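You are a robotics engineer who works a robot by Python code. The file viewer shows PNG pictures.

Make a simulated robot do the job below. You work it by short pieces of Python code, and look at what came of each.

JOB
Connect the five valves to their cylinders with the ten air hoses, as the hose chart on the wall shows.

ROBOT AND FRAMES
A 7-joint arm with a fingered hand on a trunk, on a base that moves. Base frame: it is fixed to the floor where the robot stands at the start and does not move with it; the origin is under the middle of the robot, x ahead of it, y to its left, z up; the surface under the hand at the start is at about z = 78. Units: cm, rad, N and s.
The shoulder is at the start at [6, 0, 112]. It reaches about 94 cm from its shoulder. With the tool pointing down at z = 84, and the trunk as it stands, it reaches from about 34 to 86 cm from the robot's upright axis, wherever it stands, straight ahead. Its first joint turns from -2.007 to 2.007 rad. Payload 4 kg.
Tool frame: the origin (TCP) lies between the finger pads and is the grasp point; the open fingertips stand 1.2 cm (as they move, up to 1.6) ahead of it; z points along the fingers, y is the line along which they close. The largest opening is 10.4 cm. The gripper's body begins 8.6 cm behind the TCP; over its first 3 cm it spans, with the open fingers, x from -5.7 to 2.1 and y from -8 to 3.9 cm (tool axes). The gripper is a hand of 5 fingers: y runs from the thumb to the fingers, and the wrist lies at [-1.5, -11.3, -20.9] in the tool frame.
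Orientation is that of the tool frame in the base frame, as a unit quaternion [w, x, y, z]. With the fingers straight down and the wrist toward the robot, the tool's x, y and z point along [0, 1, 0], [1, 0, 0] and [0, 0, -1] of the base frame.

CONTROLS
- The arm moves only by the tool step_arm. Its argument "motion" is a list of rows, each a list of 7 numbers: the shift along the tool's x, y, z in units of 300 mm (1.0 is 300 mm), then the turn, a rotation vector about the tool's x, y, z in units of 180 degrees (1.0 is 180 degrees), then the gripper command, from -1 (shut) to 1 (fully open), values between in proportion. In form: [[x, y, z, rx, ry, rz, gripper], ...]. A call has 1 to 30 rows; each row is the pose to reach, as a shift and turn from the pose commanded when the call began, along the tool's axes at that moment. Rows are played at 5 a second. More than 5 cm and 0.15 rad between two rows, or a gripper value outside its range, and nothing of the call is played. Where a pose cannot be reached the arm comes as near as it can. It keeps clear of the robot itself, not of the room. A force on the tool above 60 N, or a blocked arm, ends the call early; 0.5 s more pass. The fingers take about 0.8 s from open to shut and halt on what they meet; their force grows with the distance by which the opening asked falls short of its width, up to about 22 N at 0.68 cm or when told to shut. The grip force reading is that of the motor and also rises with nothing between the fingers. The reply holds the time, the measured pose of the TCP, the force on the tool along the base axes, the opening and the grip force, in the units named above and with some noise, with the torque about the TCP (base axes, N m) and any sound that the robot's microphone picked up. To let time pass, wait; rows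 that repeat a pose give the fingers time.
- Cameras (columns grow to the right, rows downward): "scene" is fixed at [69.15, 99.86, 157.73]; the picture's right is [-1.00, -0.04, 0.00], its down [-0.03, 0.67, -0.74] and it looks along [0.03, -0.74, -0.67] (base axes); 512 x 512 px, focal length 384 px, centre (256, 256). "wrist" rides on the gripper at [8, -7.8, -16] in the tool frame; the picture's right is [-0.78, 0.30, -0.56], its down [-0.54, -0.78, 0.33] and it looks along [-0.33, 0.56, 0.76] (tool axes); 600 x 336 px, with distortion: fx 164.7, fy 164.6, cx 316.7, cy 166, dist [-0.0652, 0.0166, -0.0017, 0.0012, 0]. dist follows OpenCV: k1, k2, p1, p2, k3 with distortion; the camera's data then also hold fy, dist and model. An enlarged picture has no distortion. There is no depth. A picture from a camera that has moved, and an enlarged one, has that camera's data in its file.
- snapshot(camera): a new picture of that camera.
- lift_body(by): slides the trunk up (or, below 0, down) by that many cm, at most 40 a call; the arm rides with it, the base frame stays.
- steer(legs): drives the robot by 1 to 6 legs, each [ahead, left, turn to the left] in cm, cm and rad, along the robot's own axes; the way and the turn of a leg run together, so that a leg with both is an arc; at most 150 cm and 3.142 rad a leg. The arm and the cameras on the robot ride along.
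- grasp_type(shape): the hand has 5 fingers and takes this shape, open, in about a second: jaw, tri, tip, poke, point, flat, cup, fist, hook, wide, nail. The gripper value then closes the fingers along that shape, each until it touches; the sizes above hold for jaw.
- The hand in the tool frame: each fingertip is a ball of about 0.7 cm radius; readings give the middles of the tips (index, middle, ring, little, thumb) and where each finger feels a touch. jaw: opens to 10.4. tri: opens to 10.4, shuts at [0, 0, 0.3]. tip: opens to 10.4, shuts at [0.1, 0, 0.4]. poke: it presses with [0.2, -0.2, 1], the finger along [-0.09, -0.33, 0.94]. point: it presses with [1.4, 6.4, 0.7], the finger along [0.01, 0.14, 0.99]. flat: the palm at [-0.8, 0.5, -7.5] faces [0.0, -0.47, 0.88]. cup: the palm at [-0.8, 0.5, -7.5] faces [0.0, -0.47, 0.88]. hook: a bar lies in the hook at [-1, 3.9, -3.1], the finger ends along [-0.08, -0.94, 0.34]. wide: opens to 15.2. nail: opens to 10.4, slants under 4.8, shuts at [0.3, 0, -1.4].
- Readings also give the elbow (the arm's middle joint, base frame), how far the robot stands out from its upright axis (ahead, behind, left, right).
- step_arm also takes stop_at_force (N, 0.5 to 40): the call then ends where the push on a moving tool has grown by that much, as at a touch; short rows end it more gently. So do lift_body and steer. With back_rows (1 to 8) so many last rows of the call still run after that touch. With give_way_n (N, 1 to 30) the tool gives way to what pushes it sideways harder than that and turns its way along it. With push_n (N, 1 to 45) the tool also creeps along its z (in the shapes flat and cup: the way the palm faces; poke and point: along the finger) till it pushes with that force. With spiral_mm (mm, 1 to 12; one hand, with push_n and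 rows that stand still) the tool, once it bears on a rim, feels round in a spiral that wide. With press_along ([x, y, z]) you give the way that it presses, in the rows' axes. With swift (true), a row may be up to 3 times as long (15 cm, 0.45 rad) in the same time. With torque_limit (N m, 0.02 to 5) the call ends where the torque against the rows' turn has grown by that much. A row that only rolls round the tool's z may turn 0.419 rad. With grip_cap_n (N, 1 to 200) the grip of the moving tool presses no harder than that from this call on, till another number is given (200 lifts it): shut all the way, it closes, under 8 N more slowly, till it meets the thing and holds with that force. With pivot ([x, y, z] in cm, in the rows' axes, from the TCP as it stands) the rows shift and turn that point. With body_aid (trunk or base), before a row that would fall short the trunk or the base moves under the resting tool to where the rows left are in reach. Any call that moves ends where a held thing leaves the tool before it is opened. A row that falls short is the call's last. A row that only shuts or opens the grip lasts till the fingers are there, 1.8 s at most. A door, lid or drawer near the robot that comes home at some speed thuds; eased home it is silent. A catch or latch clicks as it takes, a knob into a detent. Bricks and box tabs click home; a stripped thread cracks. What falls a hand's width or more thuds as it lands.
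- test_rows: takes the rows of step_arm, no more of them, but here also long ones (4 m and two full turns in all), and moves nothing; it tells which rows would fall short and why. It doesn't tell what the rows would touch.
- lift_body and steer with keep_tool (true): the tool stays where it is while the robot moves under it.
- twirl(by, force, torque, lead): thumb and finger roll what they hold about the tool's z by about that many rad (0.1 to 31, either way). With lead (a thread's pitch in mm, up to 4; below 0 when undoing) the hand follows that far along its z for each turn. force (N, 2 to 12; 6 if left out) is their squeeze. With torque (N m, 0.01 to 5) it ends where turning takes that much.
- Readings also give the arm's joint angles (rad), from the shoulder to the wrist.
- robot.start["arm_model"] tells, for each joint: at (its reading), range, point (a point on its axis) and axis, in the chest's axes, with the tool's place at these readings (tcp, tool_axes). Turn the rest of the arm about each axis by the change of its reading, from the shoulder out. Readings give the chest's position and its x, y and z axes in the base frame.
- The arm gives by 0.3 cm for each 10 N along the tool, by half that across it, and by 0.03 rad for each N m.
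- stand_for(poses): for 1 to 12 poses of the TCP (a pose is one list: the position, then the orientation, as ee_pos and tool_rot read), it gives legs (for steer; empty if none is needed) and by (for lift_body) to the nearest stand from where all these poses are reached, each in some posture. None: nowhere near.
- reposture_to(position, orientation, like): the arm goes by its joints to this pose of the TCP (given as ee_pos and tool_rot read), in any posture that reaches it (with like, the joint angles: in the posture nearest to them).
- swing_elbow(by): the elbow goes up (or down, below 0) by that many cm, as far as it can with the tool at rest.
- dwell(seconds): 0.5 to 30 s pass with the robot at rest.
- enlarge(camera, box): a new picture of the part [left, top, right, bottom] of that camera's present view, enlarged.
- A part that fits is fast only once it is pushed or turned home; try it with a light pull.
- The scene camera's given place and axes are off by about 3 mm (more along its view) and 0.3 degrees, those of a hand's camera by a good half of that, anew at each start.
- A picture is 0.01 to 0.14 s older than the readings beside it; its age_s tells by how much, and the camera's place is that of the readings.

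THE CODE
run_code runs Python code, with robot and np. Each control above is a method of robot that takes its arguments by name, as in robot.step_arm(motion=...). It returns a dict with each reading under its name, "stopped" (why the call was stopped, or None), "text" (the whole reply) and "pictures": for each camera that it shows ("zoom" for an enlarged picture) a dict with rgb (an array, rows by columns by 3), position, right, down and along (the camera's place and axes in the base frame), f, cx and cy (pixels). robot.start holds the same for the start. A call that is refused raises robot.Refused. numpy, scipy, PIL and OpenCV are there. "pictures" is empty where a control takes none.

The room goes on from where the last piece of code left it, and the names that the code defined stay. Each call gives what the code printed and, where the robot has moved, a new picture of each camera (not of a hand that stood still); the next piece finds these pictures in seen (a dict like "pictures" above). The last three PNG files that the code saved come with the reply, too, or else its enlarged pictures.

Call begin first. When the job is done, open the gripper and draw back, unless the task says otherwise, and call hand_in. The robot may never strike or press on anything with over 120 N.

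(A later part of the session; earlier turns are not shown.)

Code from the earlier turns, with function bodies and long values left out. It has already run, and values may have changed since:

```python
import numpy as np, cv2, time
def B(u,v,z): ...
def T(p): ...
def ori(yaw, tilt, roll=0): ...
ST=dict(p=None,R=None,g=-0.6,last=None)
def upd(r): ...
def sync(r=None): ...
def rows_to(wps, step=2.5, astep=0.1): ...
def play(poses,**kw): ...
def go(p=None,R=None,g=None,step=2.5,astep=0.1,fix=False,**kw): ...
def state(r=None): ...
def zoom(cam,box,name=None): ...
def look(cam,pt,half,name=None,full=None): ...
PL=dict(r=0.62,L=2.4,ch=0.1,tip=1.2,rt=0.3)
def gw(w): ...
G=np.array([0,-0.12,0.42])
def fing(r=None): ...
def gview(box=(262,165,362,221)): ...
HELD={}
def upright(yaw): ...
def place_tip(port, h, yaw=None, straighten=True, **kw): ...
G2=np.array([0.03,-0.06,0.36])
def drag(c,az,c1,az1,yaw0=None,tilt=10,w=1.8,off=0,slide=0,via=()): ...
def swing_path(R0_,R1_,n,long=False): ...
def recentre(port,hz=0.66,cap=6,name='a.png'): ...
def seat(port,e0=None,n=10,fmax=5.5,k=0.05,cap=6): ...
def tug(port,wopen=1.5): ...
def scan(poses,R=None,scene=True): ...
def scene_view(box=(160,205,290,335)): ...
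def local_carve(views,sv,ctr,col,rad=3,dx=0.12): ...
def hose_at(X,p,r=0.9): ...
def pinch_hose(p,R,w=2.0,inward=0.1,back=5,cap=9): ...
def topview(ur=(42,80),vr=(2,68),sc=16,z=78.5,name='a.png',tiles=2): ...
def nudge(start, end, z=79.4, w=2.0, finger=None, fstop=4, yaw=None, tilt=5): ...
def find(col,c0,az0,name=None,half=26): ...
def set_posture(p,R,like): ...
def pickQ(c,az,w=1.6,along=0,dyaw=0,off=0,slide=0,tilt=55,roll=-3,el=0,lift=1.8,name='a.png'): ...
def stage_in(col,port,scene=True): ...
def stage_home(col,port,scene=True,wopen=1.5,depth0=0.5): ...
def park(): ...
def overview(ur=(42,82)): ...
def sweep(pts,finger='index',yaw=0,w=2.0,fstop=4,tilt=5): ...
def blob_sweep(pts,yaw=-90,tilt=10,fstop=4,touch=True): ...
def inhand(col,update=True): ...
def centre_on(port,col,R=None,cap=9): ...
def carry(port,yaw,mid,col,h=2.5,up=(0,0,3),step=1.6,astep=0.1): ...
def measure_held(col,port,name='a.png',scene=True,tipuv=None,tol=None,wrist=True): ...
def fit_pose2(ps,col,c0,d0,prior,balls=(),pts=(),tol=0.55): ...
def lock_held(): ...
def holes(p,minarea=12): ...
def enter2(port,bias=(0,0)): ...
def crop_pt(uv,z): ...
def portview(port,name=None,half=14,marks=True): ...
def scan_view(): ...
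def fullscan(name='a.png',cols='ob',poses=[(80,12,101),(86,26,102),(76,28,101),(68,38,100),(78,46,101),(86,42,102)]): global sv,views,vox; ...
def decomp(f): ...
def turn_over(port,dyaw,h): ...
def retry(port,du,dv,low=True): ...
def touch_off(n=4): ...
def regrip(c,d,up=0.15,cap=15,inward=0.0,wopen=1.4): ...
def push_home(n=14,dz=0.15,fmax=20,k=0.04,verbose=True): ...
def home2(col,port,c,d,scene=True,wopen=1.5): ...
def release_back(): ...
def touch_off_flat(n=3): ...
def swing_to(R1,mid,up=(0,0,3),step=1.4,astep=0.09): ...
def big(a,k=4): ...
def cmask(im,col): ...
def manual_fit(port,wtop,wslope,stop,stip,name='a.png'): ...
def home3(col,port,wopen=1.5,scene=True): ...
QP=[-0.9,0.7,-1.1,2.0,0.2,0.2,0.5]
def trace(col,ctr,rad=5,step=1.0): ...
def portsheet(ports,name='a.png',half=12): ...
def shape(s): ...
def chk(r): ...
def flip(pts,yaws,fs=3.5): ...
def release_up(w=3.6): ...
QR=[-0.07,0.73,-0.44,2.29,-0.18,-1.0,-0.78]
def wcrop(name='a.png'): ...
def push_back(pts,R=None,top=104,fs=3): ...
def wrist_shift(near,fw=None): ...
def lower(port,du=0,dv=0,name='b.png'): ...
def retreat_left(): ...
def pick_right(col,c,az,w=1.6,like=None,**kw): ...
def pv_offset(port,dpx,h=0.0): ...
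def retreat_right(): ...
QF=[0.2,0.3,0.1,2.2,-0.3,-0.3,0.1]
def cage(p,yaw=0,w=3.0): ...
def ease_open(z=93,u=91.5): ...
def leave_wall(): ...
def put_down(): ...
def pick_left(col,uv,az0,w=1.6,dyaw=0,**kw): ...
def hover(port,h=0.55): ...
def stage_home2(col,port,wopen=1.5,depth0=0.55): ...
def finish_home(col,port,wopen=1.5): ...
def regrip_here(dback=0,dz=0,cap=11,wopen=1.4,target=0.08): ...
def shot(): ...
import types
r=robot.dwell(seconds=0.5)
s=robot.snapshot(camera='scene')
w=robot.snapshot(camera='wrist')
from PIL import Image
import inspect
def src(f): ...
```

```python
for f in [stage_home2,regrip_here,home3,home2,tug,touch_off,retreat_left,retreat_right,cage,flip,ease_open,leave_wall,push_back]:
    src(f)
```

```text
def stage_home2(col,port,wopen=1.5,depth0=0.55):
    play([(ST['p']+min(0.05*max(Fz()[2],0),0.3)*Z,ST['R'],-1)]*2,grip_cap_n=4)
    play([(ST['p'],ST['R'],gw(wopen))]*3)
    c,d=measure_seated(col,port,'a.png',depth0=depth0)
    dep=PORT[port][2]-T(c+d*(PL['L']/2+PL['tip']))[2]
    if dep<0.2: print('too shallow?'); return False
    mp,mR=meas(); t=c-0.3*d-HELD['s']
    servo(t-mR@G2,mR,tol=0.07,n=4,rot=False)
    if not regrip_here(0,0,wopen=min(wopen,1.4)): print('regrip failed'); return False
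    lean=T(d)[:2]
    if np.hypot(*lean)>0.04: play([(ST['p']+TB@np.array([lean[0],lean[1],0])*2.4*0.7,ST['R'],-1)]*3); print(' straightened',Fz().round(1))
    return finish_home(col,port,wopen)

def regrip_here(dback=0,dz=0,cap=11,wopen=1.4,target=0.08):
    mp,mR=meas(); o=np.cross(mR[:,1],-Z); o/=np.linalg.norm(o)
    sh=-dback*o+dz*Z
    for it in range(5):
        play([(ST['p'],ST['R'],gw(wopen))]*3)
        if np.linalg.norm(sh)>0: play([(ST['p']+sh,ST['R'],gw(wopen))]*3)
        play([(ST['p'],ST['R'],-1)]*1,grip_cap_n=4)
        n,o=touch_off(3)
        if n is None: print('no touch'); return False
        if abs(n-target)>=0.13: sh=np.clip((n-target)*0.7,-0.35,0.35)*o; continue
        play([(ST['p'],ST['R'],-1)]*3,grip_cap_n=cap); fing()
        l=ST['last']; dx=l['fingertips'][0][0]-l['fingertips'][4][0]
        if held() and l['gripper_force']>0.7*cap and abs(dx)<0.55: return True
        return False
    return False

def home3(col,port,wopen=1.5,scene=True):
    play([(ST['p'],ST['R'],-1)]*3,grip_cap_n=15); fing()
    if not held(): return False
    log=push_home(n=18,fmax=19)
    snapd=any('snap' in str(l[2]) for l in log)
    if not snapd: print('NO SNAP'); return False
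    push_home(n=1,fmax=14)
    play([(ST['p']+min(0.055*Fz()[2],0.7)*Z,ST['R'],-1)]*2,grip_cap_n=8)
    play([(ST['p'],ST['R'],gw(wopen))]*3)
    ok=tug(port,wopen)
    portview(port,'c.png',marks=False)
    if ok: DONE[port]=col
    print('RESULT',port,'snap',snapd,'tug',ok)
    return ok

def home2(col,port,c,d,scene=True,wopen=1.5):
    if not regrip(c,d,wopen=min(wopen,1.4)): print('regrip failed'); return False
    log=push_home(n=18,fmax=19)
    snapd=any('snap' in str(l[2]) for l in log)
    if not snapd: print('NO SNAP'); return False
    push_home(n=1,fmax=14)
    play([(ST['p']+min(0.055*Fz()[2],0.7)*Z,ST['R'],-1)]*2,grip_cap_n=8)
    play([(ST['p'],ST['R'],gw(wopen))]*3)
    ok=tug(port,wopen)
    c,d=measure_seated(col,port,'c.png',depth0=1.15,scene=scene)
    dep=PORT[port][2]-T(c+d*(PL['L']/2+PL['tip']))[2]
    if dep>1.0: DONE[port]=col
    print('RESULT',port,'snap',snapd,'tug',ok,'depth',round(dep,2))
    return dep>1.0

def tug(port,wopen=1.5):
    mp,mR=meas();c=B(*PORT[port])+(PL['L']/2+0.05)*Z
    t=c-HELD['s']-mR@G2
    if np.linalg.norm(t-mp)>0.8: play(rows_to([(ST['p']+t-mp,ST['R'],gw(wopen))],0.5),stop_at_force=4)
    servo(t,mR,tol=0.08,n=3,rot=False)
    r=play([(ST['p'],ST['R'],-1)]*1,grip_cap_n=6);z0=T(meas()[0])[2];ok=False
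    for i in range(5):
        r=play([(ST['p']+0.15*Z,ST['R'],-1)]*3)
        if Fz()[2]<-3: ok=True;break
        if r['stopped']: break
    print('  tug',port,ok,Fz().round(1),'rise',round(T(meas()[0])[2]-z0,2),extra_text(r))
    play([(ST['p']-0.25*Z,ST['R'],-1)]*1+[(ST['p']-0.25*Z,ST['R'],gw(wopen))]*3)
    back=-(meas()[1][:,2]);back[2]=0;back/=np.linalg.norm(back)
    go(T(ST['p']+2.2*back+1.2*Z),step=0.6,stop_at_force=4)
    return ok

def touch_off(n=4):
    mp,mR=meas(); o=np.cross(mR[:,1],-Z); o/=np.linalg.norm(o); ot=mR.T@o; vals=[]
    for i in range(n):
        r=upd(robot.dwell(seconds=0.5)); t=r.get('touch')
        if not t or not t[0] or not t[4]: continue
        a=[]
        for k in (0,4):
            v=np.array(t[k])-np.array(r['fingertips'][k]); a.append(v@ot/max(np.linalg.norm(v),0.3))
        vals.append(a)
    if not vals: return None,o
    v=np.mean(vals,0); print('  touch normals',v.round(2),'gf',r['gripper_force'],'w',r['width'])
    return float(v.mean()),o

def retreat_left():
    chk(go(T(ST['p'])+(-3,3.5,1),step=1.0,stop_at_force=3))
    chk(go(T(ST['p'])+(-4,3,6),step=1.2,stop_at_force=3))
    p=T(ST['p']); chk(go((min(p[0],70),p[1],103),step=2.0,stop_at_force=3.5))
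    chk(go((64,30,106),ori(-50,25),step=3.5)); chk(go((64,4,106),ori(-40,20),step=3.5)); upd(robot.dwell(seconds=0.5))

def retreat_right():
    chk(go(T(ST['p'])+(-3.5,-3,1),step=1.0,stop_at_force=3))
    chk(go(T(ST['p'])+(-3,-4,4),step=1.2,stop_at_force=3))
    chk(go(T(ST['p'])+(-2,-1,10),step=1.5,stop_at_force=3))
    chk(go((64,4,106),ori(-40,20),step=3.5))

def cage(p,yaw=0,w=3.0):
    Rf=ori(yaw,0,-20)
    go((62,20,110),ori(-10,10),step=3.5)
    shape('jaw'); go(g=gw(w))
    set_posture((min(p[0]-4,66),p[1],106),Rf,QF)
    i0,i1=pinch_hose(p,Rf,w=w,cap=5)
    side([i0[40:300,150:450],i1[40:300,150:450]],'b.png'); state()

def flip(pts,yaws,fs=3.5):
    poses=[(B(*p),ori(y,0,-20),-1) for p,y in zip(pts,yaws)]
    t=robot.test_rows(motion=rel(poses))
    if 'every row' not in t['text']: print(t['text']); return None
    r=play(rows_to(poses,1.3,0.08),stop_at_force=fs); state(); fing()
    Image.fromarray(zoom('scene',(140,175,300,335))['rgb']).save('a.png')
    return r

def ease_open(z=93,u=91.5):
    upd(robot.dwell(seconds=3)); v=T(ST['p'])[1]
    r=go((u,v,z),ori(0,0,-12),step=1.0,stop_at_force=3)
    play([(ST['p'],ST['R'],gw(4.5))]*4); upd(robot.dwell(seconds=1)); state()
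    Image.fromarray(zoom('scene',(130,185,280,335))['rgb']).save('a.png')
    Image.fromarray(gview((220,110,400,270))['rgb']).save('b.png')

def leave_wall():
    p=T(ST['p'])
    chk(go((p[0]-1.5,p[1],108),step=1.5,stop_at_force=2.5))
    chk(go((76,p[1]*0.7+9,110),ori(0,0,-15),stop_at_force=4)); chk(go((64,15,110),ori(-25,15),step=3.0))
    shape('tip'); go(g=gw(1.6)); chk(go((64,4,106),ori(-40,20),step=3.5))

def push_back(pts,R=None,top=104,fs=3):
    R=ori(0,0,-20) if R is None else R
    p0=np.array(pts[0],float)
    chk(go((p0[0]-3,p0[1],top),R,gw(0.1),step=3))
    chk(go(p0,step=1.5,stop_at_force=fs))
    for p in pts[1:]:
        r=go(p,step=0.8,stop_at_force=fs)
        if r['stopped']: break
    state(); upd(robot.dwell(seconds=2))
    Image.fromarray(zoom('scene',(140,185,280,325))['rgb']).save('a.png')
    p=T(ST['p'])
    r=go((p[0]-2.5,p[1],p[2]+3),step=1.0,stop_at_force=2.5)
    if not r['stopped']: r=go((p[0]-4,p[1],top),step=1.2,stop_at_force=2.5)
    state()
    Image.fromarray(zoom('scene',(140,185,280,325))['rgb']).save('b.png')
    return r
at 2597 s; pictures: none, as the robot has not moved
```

```python
for f in [pick_left,pick_right,pickQ,find,inhand,blob_sweep,drag,set_posture,overview,topview,look,gview,portview]:
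    src(f)
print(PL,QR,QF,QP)
```

```text
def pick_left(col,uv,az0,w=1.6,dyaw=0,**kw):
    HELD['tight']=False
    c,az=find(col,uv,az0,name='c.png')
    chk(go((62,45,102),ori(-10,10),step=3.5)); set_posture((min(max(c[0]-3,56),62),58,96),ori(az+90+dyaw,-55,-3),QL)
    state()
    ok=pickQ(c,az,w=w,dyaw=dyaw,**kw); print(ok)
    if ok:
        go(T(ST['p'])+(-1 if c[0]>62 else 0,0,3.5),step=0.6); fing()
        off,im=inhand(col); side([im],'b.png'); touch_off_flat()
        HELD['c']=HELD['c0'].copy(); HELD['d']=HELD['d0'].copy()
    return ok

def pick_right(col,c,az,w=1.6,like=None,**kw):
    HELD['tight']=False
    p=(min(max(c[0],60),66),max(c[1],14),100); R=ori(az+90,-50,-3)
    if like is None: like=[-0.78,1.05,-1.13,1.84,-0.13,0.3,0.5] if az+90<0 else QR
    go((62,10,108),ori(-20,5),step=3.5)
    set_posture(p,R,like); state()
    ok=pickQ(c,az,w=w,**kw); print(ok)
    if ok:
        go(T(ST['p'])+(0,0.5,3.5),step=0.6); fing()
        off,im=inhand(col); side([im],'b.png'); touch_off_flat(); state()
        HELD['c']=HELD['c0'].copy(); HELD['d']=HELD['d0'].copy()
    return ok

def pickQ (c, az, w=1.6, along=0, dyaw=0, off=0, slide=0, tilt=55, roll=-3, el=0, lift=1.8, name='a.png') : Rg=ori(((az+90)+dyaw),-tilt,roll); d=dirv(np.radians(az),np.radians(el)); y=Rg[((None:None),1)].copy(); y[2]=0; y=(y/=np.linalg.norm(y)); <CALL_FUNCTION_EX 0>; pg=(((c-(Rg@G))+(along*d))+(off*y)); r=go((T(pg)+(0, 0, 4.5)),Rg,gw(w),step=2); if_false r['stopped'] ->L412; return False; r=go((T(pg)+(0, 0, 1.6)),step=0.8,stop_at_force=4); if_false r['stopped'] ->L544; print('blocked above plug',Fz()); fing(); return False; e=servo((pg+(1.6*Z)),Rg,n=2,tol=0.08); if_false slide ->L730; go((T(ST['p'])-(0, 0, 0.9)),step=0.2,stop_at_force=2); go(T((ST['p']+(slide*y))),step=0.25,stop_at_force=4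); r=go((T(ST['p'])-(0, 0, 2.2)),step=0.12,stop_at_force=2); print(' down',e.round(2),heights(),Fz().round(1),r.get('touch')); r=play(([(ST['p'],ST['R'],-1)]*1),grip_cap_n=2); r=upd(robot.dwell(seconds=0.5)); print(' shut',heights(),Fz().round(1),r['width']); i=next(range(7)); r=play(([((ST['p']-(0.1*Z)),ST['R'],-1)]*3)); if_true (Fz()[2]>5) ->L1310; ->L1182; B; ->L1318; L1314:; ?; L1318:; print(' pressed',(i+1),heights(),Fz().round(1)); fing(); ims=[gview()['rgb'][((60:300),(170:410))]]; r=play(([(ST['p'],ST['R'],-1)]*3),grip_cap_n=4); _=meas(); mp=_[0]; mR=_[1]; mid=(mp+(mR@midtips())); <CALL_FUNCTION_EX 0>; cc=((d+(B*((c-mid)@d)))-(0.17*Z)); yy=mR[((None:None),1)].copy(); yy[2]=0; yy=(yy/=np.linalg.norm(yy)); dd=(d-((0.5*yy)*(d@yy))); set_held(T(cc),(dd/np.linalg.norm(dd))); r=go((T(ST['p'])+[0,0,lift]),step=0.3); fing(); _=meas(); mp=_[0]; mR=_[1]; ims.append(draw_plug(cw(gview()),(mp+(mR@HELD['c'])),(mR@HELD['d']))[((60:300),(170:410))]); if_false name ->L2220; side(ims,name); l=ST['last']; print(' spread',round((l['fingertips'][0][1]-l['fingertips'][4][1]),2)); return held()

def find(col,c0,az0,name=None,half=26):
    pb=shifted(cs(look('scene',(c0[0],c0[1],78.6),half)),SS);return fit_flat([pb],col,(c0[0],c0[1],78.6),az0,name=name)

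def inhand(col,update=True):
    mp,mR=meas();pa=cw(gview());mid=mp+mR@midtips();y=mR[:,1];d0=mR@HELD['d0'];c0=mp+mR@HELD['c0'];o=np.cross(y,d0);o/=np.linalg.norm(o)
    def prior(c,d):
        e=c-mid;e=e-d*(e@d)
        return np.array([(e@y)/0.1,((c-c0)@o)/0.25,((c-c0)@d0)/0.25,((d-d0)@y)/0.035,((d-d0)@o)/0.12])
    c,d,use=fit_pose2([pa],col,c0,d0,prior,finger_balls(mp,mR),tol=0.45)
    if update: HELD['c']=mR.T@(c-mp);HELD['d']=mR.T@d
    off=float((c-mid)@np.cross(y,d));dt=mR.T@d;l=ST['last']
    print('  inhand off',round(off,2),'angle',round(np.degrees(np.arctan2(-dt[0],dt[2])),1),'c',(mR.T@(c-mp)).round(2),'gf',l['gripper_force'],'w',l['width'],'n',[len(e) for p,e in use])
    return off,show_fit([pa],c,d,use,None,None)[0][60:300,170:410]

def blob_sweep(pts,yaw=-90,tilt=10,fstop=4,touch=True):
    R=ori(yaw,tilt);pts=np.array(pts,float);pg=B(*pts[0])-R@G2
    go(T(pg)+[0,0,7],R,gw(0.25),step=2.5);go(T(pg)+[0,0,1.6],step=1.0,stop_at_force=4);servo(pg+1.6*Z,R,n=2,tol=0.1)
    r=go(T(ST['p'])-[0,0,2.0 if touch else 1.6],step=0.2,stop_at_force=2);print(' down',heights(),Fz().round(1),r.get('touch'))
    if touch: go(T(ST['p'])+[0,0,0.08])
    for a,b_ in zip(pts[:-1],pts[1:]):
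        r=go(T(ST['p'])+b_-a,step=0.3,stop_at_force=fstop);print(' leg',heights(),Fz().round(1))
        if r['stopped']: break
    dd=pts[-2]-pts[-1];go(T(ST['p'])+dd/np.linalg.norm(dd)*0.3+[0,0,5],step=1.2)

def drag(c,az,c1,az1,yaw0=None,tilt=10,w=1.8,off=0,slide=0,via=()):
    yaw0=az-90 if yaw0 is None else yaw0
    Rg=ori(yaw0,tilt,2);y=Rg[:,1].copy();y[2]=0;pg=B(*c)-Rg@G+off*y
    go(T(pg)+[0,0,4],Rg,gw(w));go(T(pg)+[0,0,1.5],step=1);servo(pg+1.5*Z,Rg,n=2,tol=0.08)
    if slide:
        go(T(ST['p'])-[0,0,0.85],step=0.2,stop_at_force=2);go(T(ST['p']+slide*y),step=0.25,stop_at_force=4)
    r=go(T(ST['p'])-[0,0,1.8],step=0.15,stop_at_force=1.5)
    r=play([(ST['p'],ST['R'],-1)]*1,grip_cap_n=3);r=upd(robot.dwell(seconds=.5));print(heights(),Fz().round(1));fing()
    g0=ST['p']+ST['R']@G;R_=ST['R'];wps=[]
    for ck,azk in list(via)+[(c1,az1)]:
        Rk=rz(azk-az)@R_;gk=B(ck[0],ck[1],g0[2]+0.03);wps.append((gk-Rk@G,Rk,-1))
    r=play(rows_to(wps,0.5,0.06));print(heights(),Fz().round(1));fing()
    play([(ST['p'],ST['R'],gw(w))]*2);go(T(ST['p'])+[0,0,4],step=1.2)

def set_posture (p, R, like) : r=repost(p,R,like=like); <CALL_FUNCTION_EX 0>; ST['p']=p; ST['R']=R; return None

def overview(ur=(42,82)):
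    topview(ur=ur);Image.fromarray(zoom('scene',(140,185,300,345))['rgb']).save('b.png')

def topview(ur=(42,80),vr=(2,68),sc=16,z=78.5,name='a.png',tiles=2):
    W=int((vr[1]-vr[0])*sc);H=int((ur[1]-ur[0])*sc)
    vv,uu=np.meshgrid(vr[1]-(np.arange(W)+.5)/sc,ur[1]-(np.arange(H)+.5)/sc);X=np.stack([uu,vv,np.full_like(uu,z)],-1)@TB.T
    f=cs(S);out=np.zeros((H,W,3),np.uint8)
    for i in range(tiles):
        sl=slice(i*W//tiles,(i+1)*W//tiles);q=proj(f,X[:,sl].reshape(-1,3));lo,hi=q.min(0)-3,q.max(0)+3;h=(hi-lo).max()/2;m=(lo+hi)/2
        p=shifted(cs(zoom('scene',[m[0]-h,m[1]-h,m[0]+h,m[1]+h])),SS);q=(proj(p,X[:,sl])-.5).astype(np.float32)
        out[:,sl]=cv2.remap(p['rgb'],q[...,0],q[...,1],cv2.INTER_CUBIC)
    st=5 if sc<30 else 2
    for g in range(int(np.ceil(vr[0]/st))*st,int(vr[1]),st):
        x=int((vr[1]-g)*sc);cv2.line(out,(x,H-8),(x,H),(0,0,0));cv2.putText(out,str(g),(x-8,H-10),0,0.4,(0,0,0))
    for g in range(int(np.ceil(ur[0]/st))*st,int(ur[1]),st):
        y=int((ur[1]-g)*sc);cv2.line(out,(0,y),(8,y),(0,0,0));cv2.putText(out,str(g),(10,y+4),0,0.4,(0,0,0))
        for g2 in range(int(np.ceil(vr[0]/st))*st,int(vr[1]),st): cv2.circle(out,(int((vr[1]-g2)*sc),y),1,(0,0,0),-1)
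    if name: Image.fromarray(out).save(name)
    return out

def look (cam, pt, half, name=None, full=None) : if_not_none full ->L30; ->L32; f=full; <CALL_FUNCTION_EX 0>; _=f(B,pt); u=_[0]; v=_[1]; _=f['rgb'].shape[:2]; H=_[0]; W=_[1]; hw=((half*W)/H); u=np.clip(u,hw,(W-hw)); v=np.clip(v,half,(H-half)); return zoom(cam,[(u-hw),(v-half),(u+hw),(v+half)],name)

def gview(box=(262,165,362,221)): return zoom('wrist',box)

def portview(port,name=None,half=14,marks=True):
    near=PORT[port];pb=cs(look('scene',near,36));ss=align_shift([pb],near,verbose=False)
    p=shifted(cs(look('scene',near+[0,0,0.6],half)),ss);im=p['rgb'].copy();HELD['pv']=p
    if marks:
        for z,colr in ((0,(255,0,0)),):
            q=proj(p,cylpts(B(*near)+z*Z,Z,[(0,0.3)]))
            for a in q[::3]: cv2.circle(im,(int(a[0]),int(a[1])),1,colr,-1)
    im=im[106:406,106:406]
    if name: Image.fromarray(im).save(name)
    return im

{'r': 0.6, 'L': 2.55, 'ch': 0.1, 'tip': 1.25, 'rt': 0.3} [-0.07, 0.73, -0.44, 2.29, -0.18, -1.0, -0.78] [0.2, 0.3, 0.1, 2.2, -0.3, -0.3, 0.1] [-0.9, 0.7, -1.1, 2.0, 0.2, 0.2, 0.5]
at 2597 s; pictures: none, as the robot has not moved
```

```python
R1=upright(-30); R0_=ST['R'].copy(); p0=T(ST['p'])
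Rs,ang,tw=swing_path(R0_,R1,3); print(ang,tw)
ims=[shot()]
for i,R in enumerate(Rs):
    p=p0+(np.array([69.5,21,93])-p0)*(i+1)/3
    chk(go(p,R,step=1.2,astep=0.08)); upd(robot.dwell(seconds=1)); fing(); ims.append(shot())
Image.fromarray(np.hstack(ims)).save('a.png'); state()
Image.fromarray(zoom('scene',(150,170,310,330))['rgb']).save('b.png')
```

```text
1.11911285104135 1.4447155314198157
  w 0.78 gf 2.8 idx [0.08, 0.99, 0.42] thb [-0.07, -1.18, 0.32] touch [[0.22, 0.55, 0.5], None, None, None, [0.12, -0.54, 0.49]]
STOPPED: stopped in row 8: the held thing left the tool; the commanded pose is now the measured one
Traceback (most recent call last):
  File "code263", line 6, in <module>
    chk(go(p,R,step=1.2,astep=0.08)); upd(robot.dwell(seconds=1)); fing(); ims.append(shot())
    ~~~^^^^^^^^^^^^^^^^^^^^^^^^^^^^^
  File "code174", line 4, in chk
    if r['stopped']: raise RuntimeError('stopped: '+str(r['stopped']))
                     ^^^^^^^^^^^^^^^^^^^^^^^^^^^^^^^^^^^^^^^^^^^^^^^^^
RuntimeError: stopped: stopped in row 8: the held thing left the tool; the commanded pose is now the measured one
at 2603 s; pictures: scene, wrist, 3512_zoom.png, 3516_zoom.png, 3517_zoom.png
```

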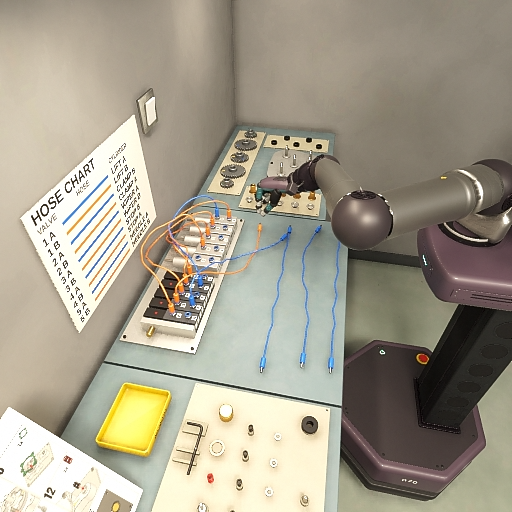

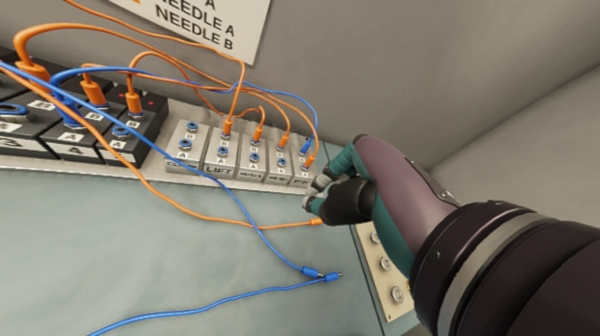

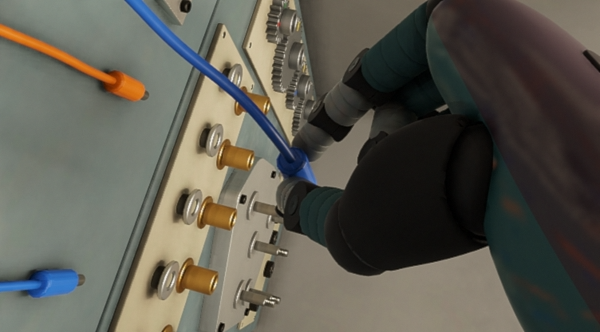

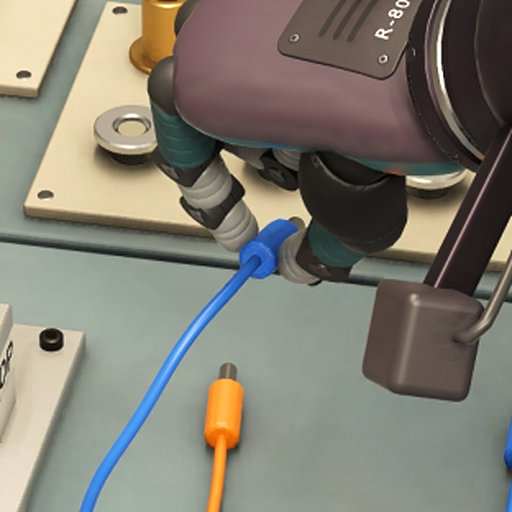

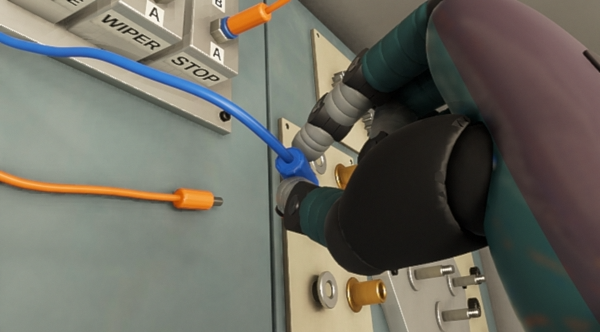

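```python
go(g=gw(1.6))
chk(go((66,14,104),ori(-35,15),step=2.5,stop_at_force=4))
print(ST['last']['chest position'] if 'chest position' in ST['last'] else [k for k in ST['last']])
chk(go((64,4,106),ori(-40,20),step=3.5)); upd(robot.dwell(seconds=1)); state()
overview()
topview(ur=(54,78),vr=(2,30),sc=34,name='c.png')
```

```text
[17.59, 30.13, 114.41]
t 2615.0 tcp [ 63.67   3.9  105.83] F [0.1 0.  0.1] M [-0.01 -0.    0.01] w 1.47 gf 0.1 q [-0.23  1.08 -1.52  1.83  1.83  1.25 -0.92] elb [ 48.  39. 131.] chest [ 12.6  32.5 114.4]
at 2615 s; pictures: scene, wrist, a.png, b.png, c.png
```

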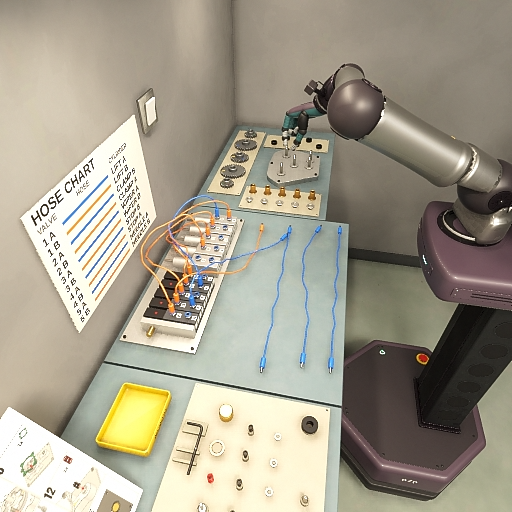

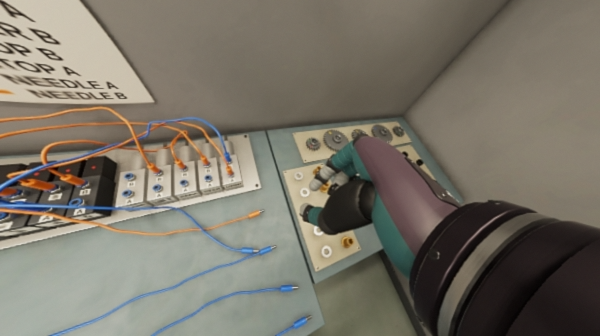

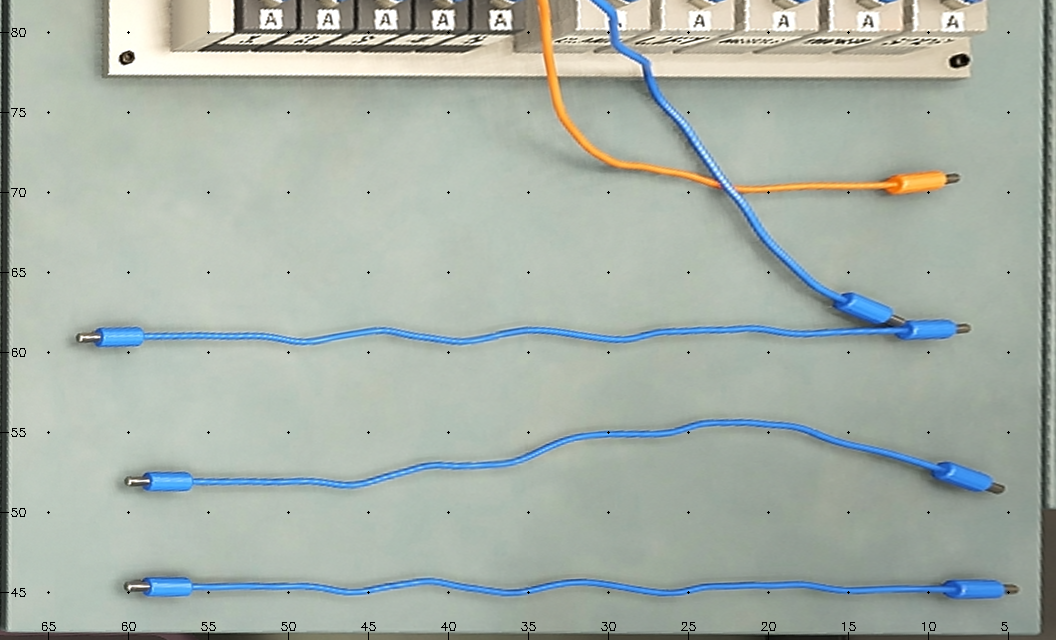

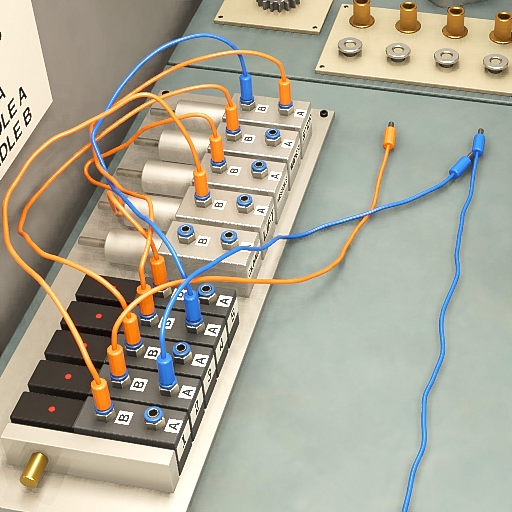

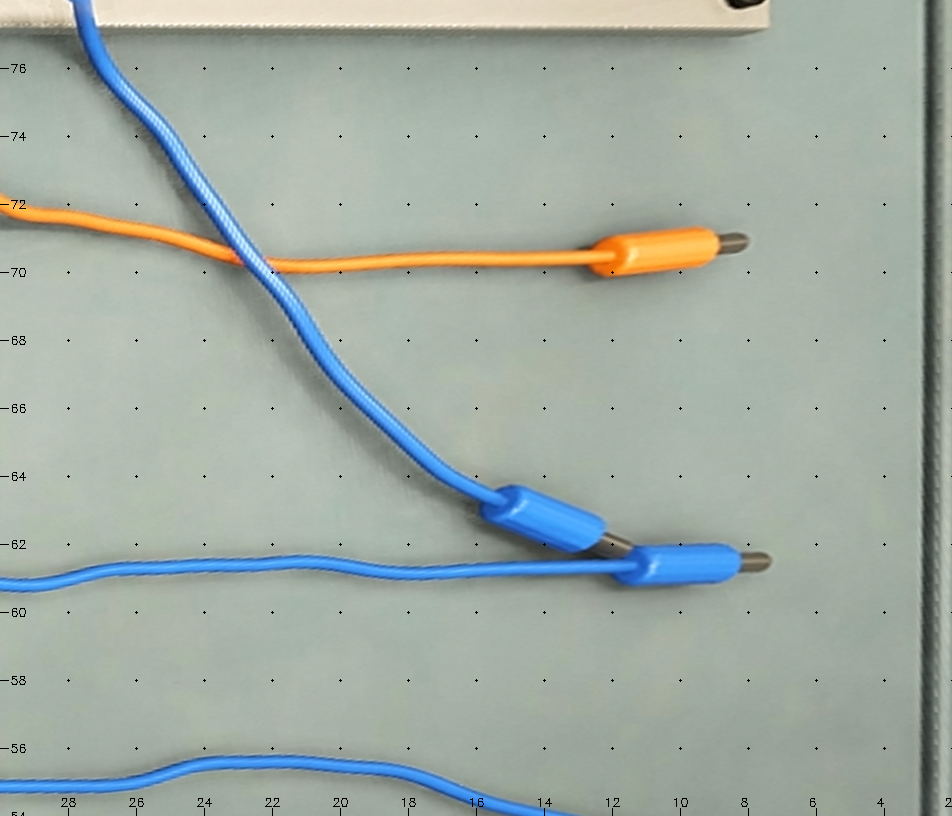

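```python
r=upd(robot.lift_body(by=-2.7)); sync(ST['last']); state()
c5,az5=find('b',(61.4,10),-88,name='c.png'); print(c5,az5)
c2,az2=find('b',(62.7,14),-112,name='b.png'); print(c2,az2)
set_posture((62,10,108),ori(-30,15),QP); state()
```

```text
t 2615.9 tcp [ 63.76   3.95 103.26] F [0.  0.  0.6] M [ 0.01 -0.01  0.03] w 1.47 gf 0.0 q [-0.23  1.08 -1.52  1.83  1.83  1.25 -0.92] elb [ 48.  39. 128.] chest [ 12.6  32.4 111.7]
plug [61.38 10.23 78.6 ] az -87.6 el 0 res 0.89
[61.375 10.231 78.6  ] -87.64590104059509
plug [62.72 14.13 78.6 ] az -113.0 el 0 res 1.33
[62.721 14.132 78.6  ] -113.03605190954342
t 2619.3 tcp [ 62.     9.95 108.06] F [-0.1  0.4  0.2] M [-0.03 -0.    0.02] w 1.47 gf 0.1 q [ 0.27  0.24 -0.42  1.89  0.82  0.54 -0.66] elb [ 26.  30. 145.] chest [ 12.6  32.4 111.6]
at 2619 s; pictures: scene, wrist, c.png, b.png
```

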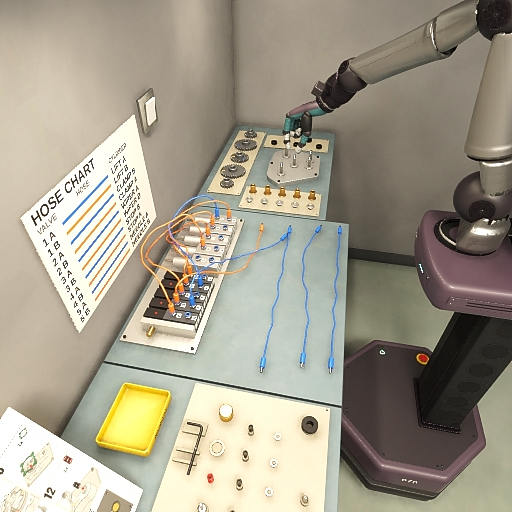

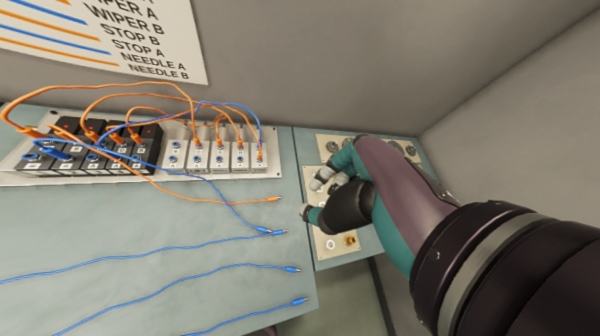

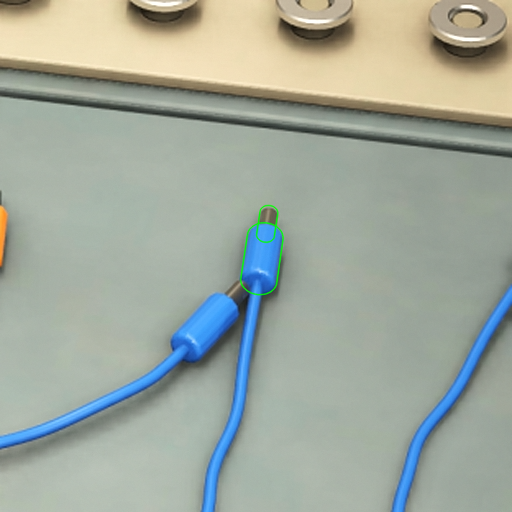

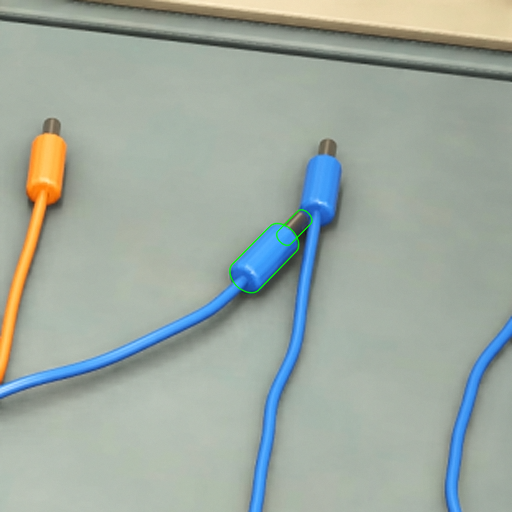

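```python
chk(go((61.5,10,90),ori(2,10,2),step=3))
drag(c5+np.array([0,-0.3,0]),az5,(57.8,10.2),-97,yaw0=2)
chk(go((62,8,100),ori(-20,15),step=3)); chk(go((64,4,106),ori(-40,20),step=3.5)); upd(robot.dwell(seconds=0.5))
topview(ur=(50,78),vr=(2,34),sc=30,name='a.png')
c2,az2=find('b',(62.7,14),-112,name='b.png'); print(c2,az2)
```

```text
STOPPED: stopped in row 11: the force on the tool changed by as much as was asked; the commanded pose now lies on the row's line, as far along as the tool got
[78.91, 78.98] [ 0.1 -0.5 -0.1]
  w 0.69 gf 3.0 idx [0.12, 1.11, 0.32] thb [0.02, -1.03, 0.31] touch [[0.12, 0.58, 0.66], None, None, None, [-0.02, -0.59, 0.51]]
[79.06, 79.12] [0.2 0.1 0.9]
  w 0.69 gf 3.0 idx [0.12, 1.11, 0.32] thb [0.02, -1.03, 0.31] touch [[0.11, 0.63, 0.62], None, None, None, [0.01, -0.42, 0.44]]
plug [62.7  14.14 78.6 ] az -112.8 el 0 res 1.17
[62.698 14.138 78.6  ] -112.7875675029037
at 2638 s; pictures: scene, wrist, a.png, b.png
```

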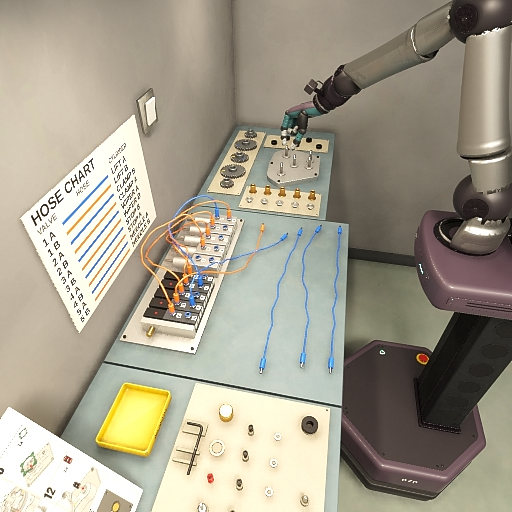

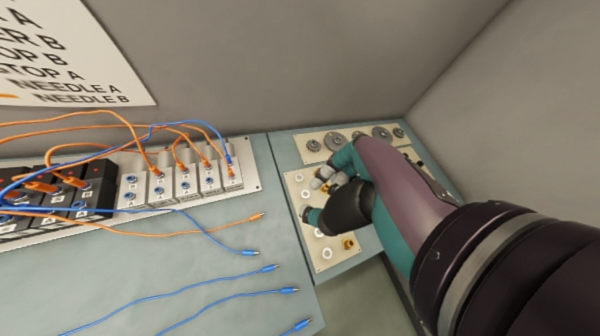

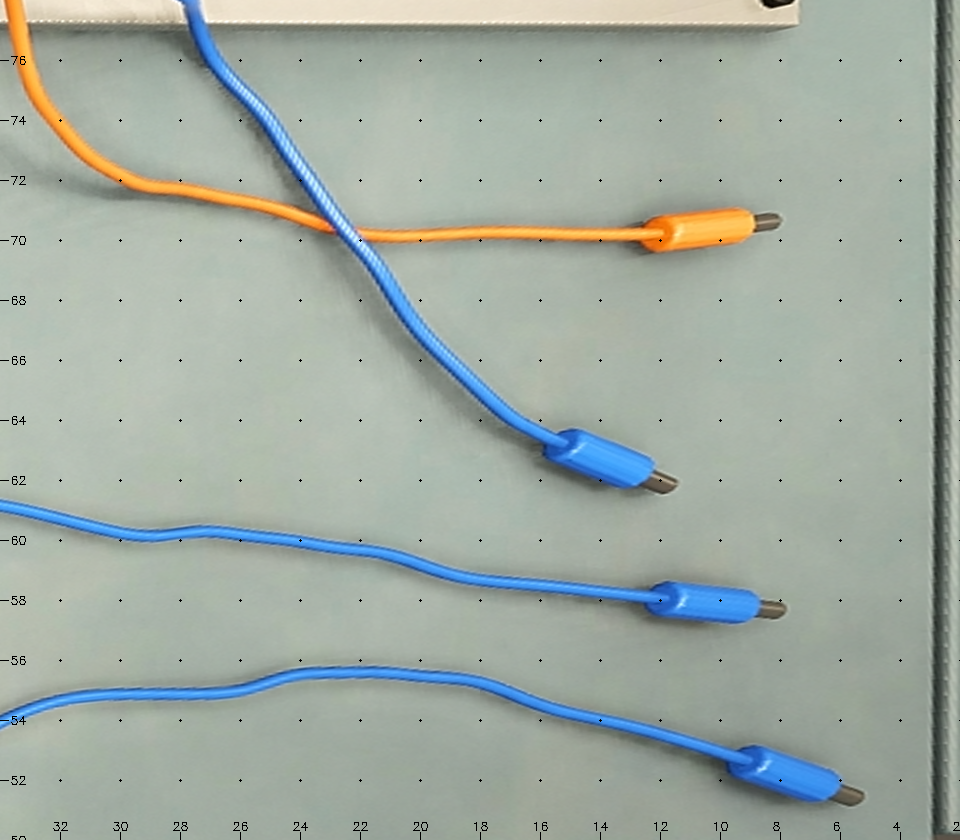

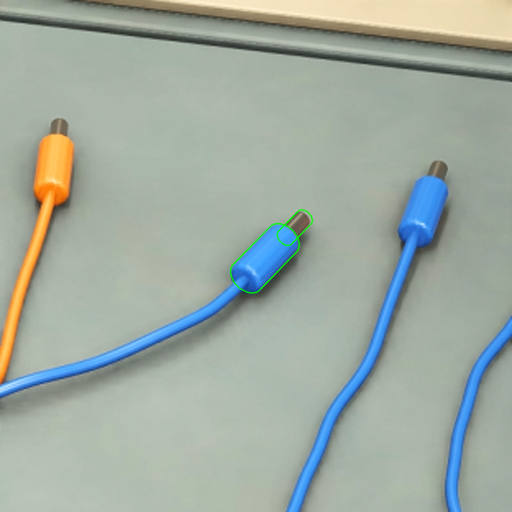

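```python
ok=pick_right('b',c2,az2)
print(ok)
```

```text
t 2643.9 tcp [62.76 14.08 99.99] F [-0.7 -0.2 -0.7] M [ 0.01 -0.02 -0.03] w 1.76 gf 0.1 q [-0.92  1.02 -1.25  1.96 -0.21  0.28  0.43] elb [ 37.  56. 130.] chest [ 12.7  32.6 111.5]
STOPPED: stopped in row 16: the force on the tool changed by as much as was asked; the commanded pose now lies on the row's line, as far along as the tool got
 down [-0.06 -0.01 -0.07] [78.9, 78.93] [ 0.  -0.1  1.8] [None, None, None, None, [0.25, -1.96, 1.19]]
 shut [78.73, 78.82] [ 0.4 -0.3  0.8] 0.75
 pressed 3 [78.53, 78.66] [ 0.7 -0.2  5.4]
  w 0.94 gf 2.0 idx [0.16, 1.14, 0.44] thb [-0.08, -1.28, 0.31] touch [[0.32, 1.04, 0.94], None, None, None, [0.12, -1.08, 0.67]]
  w 0.68 gf 3.0 idx [0.05, 0.98, 0.4] thb [-0.03, -1.33, 0.31] touch [[0.19, 0.41, 0.54], None, None, None, [0.15, -0.75, 0.45]]
 spread 2.31
True
  w 0.59 gf 3.1 idx [0.07, 0.85, 0.45] thb [-0.08, -1.32, 0.34] touch [[0.21, 0.43, 0.49], None, None, None, [0.07, -0.69, 0.39]]
  inhand off 0.21 angle 36.4 c [ 0.18 -0.23  0.51] gf 3.1 w 0.59 n [84]
  touch normals [0.21 0.24] gf 2.9 w 0.59
t 2662.7 tcp [62.76 14.89 83.99] F [-0.2  0.3 -0.1] M [-0.01  0.01  0.01] w 0.59 gf 2.9 q [-0.9   1.53 -1.08  1.85 -0.02  0.21  0.69] elb [ 40.  60. 113.] chest [ 12.7  32.6 111.5]
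True
at 2663 s; pictures: scene, wrist, a.png, b.png
```

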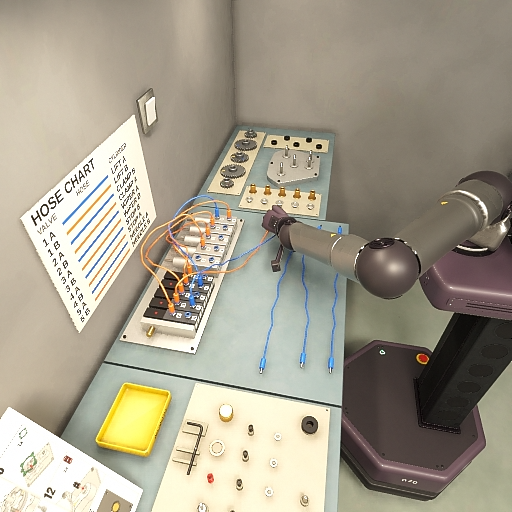

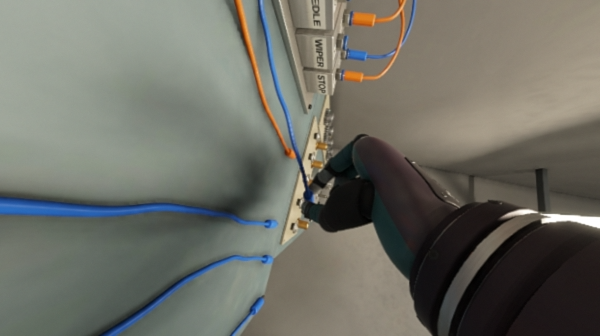

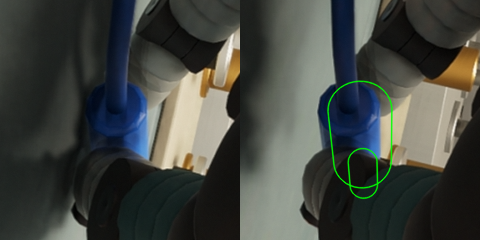

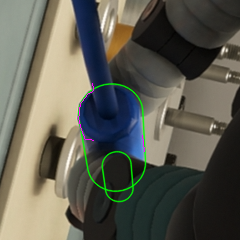

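```python
ok=swing_to(upright(-70),(69,22,86),up=(0.5,1.5,1),step=1.0,astep=0.07); print(ok)
if ok:
    off,im=inhand('b'); touch_off(2)
    Image.fromarray(shot()).save('a.png')
Image.fromarray(zoom('scene',(150,170,310,330))['rgb']).save('b.png')
```

```text
t 2669.7 tcp [68.9  22.02 86.02] F [-0.6 -0.1 -0.2] M [-0.    0.02  0.01] w 0.78 gf 2.8 q [-0.35  0.9  -0.54  2.08  0.24 -0.48  1.32] elb [ 45.  42. 133.] chest [ 12.6  32.4 111.6]
  w 0.78 gf 2.8 idx [0.07, 0.85, 0.45] thb [-0.08, -1.32, 0.34] touch [[0.29, 0.36, 0.46], None, None, None, [0.17, -0.66, 0.37]]
True
  inhand off 0.12 angle 36.2 c [ 0.08 -0.23  0.47] gf 2.8 w 0.78 n [80]
  touch normals [0.35 0.28] gf 3.0 w 0.78
at 2671 s; pictures: scene, wrist, a.png, b.png
```

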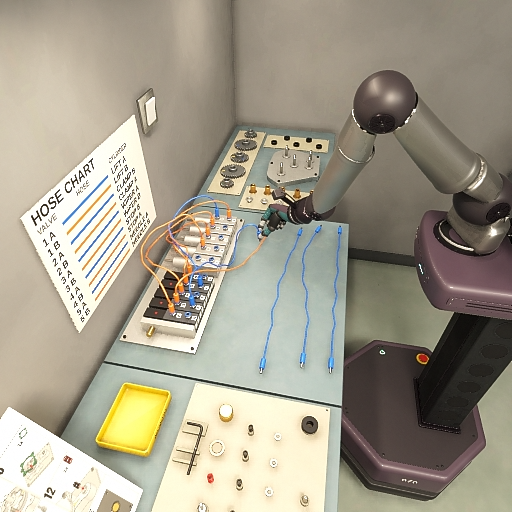

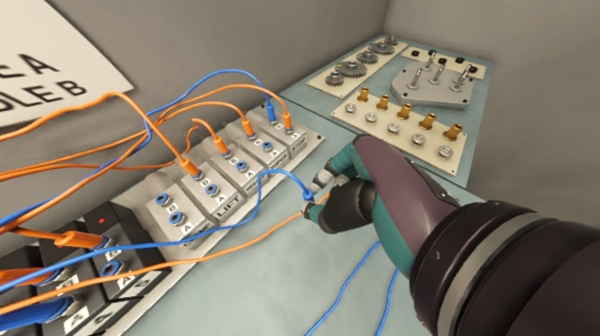

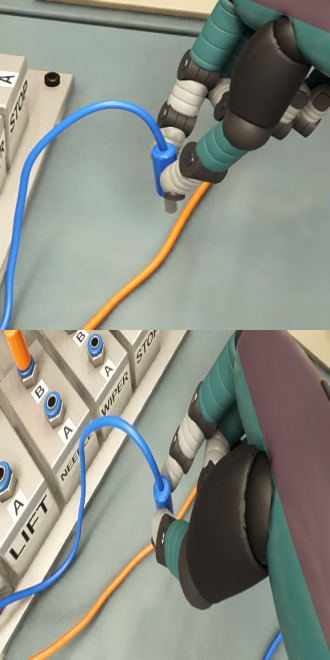

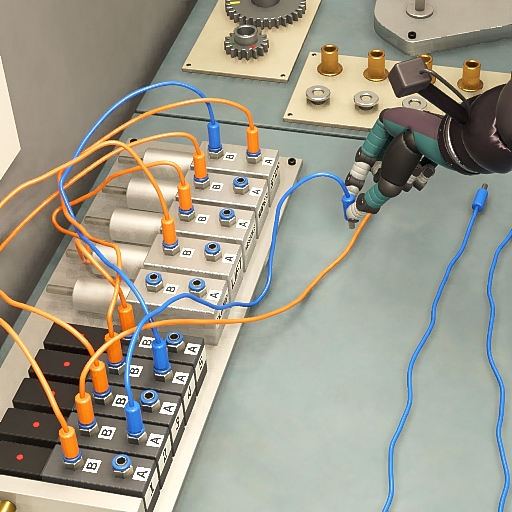

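```python
for f in [centre_on,recentre,touch_off_flat,place_tip,lock_held,push_home]: src(f)
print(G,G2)
```

```text
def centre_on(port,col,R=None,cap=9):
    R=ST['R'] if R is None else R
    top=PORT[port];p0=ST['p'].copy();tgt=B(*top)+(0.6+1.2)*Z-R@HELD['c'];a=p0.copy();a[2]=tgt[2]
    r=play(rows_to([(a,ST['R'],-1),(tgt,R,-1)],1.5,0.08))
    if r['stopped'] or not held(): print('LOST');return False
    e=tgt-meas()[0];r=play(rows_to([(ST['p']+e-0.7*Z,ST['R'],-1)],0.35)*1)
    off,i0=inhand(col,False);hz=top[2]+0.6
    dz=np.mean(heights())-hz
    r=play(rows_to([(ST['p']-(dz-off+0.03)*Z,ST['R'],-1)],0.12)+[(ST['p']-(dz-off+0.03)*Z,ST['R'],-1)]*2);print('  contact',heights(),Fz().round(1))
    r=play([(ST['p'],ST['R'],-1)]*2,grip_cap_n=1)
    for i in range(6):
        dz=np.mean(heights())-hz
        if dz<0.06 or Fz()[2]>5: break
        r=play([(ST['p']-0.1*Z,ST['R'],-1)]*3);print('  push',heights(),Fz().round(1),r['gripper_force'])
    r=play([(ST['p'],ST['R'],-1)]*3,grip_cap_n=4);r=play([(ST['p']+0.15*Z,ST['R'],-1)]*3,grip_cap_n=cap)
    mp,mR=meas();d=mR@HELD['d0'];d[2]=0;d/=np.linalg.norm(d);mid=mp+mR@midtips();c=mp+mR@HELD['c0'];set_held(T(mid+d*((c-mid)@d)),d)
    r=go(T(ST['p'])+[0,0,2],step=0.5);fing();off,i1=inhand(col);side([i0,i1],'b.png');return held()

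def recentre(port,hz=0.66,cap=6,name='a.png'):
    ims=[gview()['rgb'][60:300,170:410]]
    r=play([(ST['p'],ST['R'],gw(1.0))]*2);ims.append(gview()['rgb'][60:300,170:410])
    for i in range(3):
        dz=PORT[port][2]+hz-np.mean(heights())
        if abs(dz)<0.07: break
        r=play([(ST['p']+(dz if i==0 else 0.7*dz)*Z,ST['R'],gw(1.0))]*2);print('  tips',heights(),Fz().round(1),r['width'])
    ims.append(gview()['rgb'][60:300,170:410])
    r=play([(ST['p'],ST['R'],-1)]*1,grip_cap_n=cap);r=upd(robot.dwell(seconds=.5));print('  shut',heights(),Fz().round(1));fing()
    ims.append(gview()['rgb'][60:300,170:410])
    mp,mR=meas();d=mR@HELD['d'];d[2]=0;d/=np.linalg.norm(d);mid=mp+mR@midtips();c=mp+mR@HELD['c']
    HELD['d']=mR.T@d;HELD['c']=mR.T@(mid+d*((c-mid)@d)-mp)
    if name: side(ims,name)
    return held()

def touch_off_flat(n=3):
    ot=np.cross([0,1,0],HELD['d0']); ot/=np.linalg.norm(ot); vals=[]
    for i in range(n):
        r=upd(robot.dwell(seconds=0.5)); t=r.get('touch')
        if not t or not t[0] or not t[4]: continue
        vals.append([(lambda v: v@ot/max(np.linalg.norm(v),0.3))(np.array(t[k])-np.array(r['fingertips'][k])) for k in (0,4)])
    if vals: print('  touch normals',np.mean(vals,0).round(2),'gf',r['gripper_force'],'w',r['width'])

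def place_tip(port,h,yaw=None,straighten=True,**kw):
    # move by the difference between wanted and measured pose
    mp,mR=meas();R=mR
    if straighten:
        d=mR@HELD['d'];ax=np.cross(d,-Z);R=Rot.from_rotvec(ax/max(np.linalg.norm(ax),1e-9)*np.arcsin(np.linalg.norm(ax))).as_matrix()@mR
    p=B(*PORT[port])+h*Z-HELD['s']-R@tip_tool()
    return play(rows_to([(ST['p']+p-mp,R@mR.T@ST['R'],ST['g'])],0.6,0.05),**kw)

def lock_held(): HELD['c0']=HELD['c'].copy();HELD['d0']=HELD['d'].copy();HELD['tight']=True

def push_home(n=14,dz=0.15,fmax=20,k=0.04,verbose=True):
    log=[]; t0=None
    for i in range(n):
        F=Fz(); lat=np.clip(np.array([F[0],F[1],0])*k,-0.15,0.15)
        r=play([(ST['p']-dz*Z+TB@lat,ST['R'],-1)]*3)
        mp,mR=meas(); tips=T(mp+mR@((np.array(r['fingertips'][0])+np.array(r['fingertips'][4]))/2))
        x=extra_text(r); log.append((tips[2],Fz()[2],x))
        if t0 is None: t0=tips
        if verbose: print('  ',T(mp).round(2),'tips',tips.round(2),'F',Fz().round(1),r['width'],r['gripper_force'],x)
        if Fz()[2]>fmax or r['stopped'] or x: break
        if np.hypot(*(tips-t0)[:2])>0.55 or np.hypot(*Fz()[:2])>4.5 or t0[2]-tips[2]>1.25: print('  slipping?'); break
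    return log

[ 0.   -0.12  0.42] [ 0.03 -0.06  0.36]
at 2671 s; pictures: none, as the robot has not moved
```

```python
R1=upright(-78)
r=play(rows_to([(B(70,22,93),ST['R'],-1),(B(75,23,98),R1,-1),(B(80,25,99),R1,-1)],1.6,0.08)); fing(); state()
Image.fromarray(zoom('scene',(140,165,300,325))['rgb']).save('a.png')
```

```text
w 0.78 gf 3.4 idx [0.07, 0.85, 0.45] thb [-0.08, -1.32, 0.34] touch [[0.19, 0.4, 0.44], None, None, None, [0.08, -0.71, 0.42]]
t 2673.9 tcp [79.87 24.94 99.03] F [ 0.4 -0.3 -0.1] M [-0.01  0.02  0.  ] w 0.78 gf 3.4 q [-0.71  0.91 -1.    1.72  0.47  0.17  1.35] elb [ 39.  50. 133.] chest [ 12.8  32.5 111.6]
at 2674 s; pictures: scene, wrist, a.png
```

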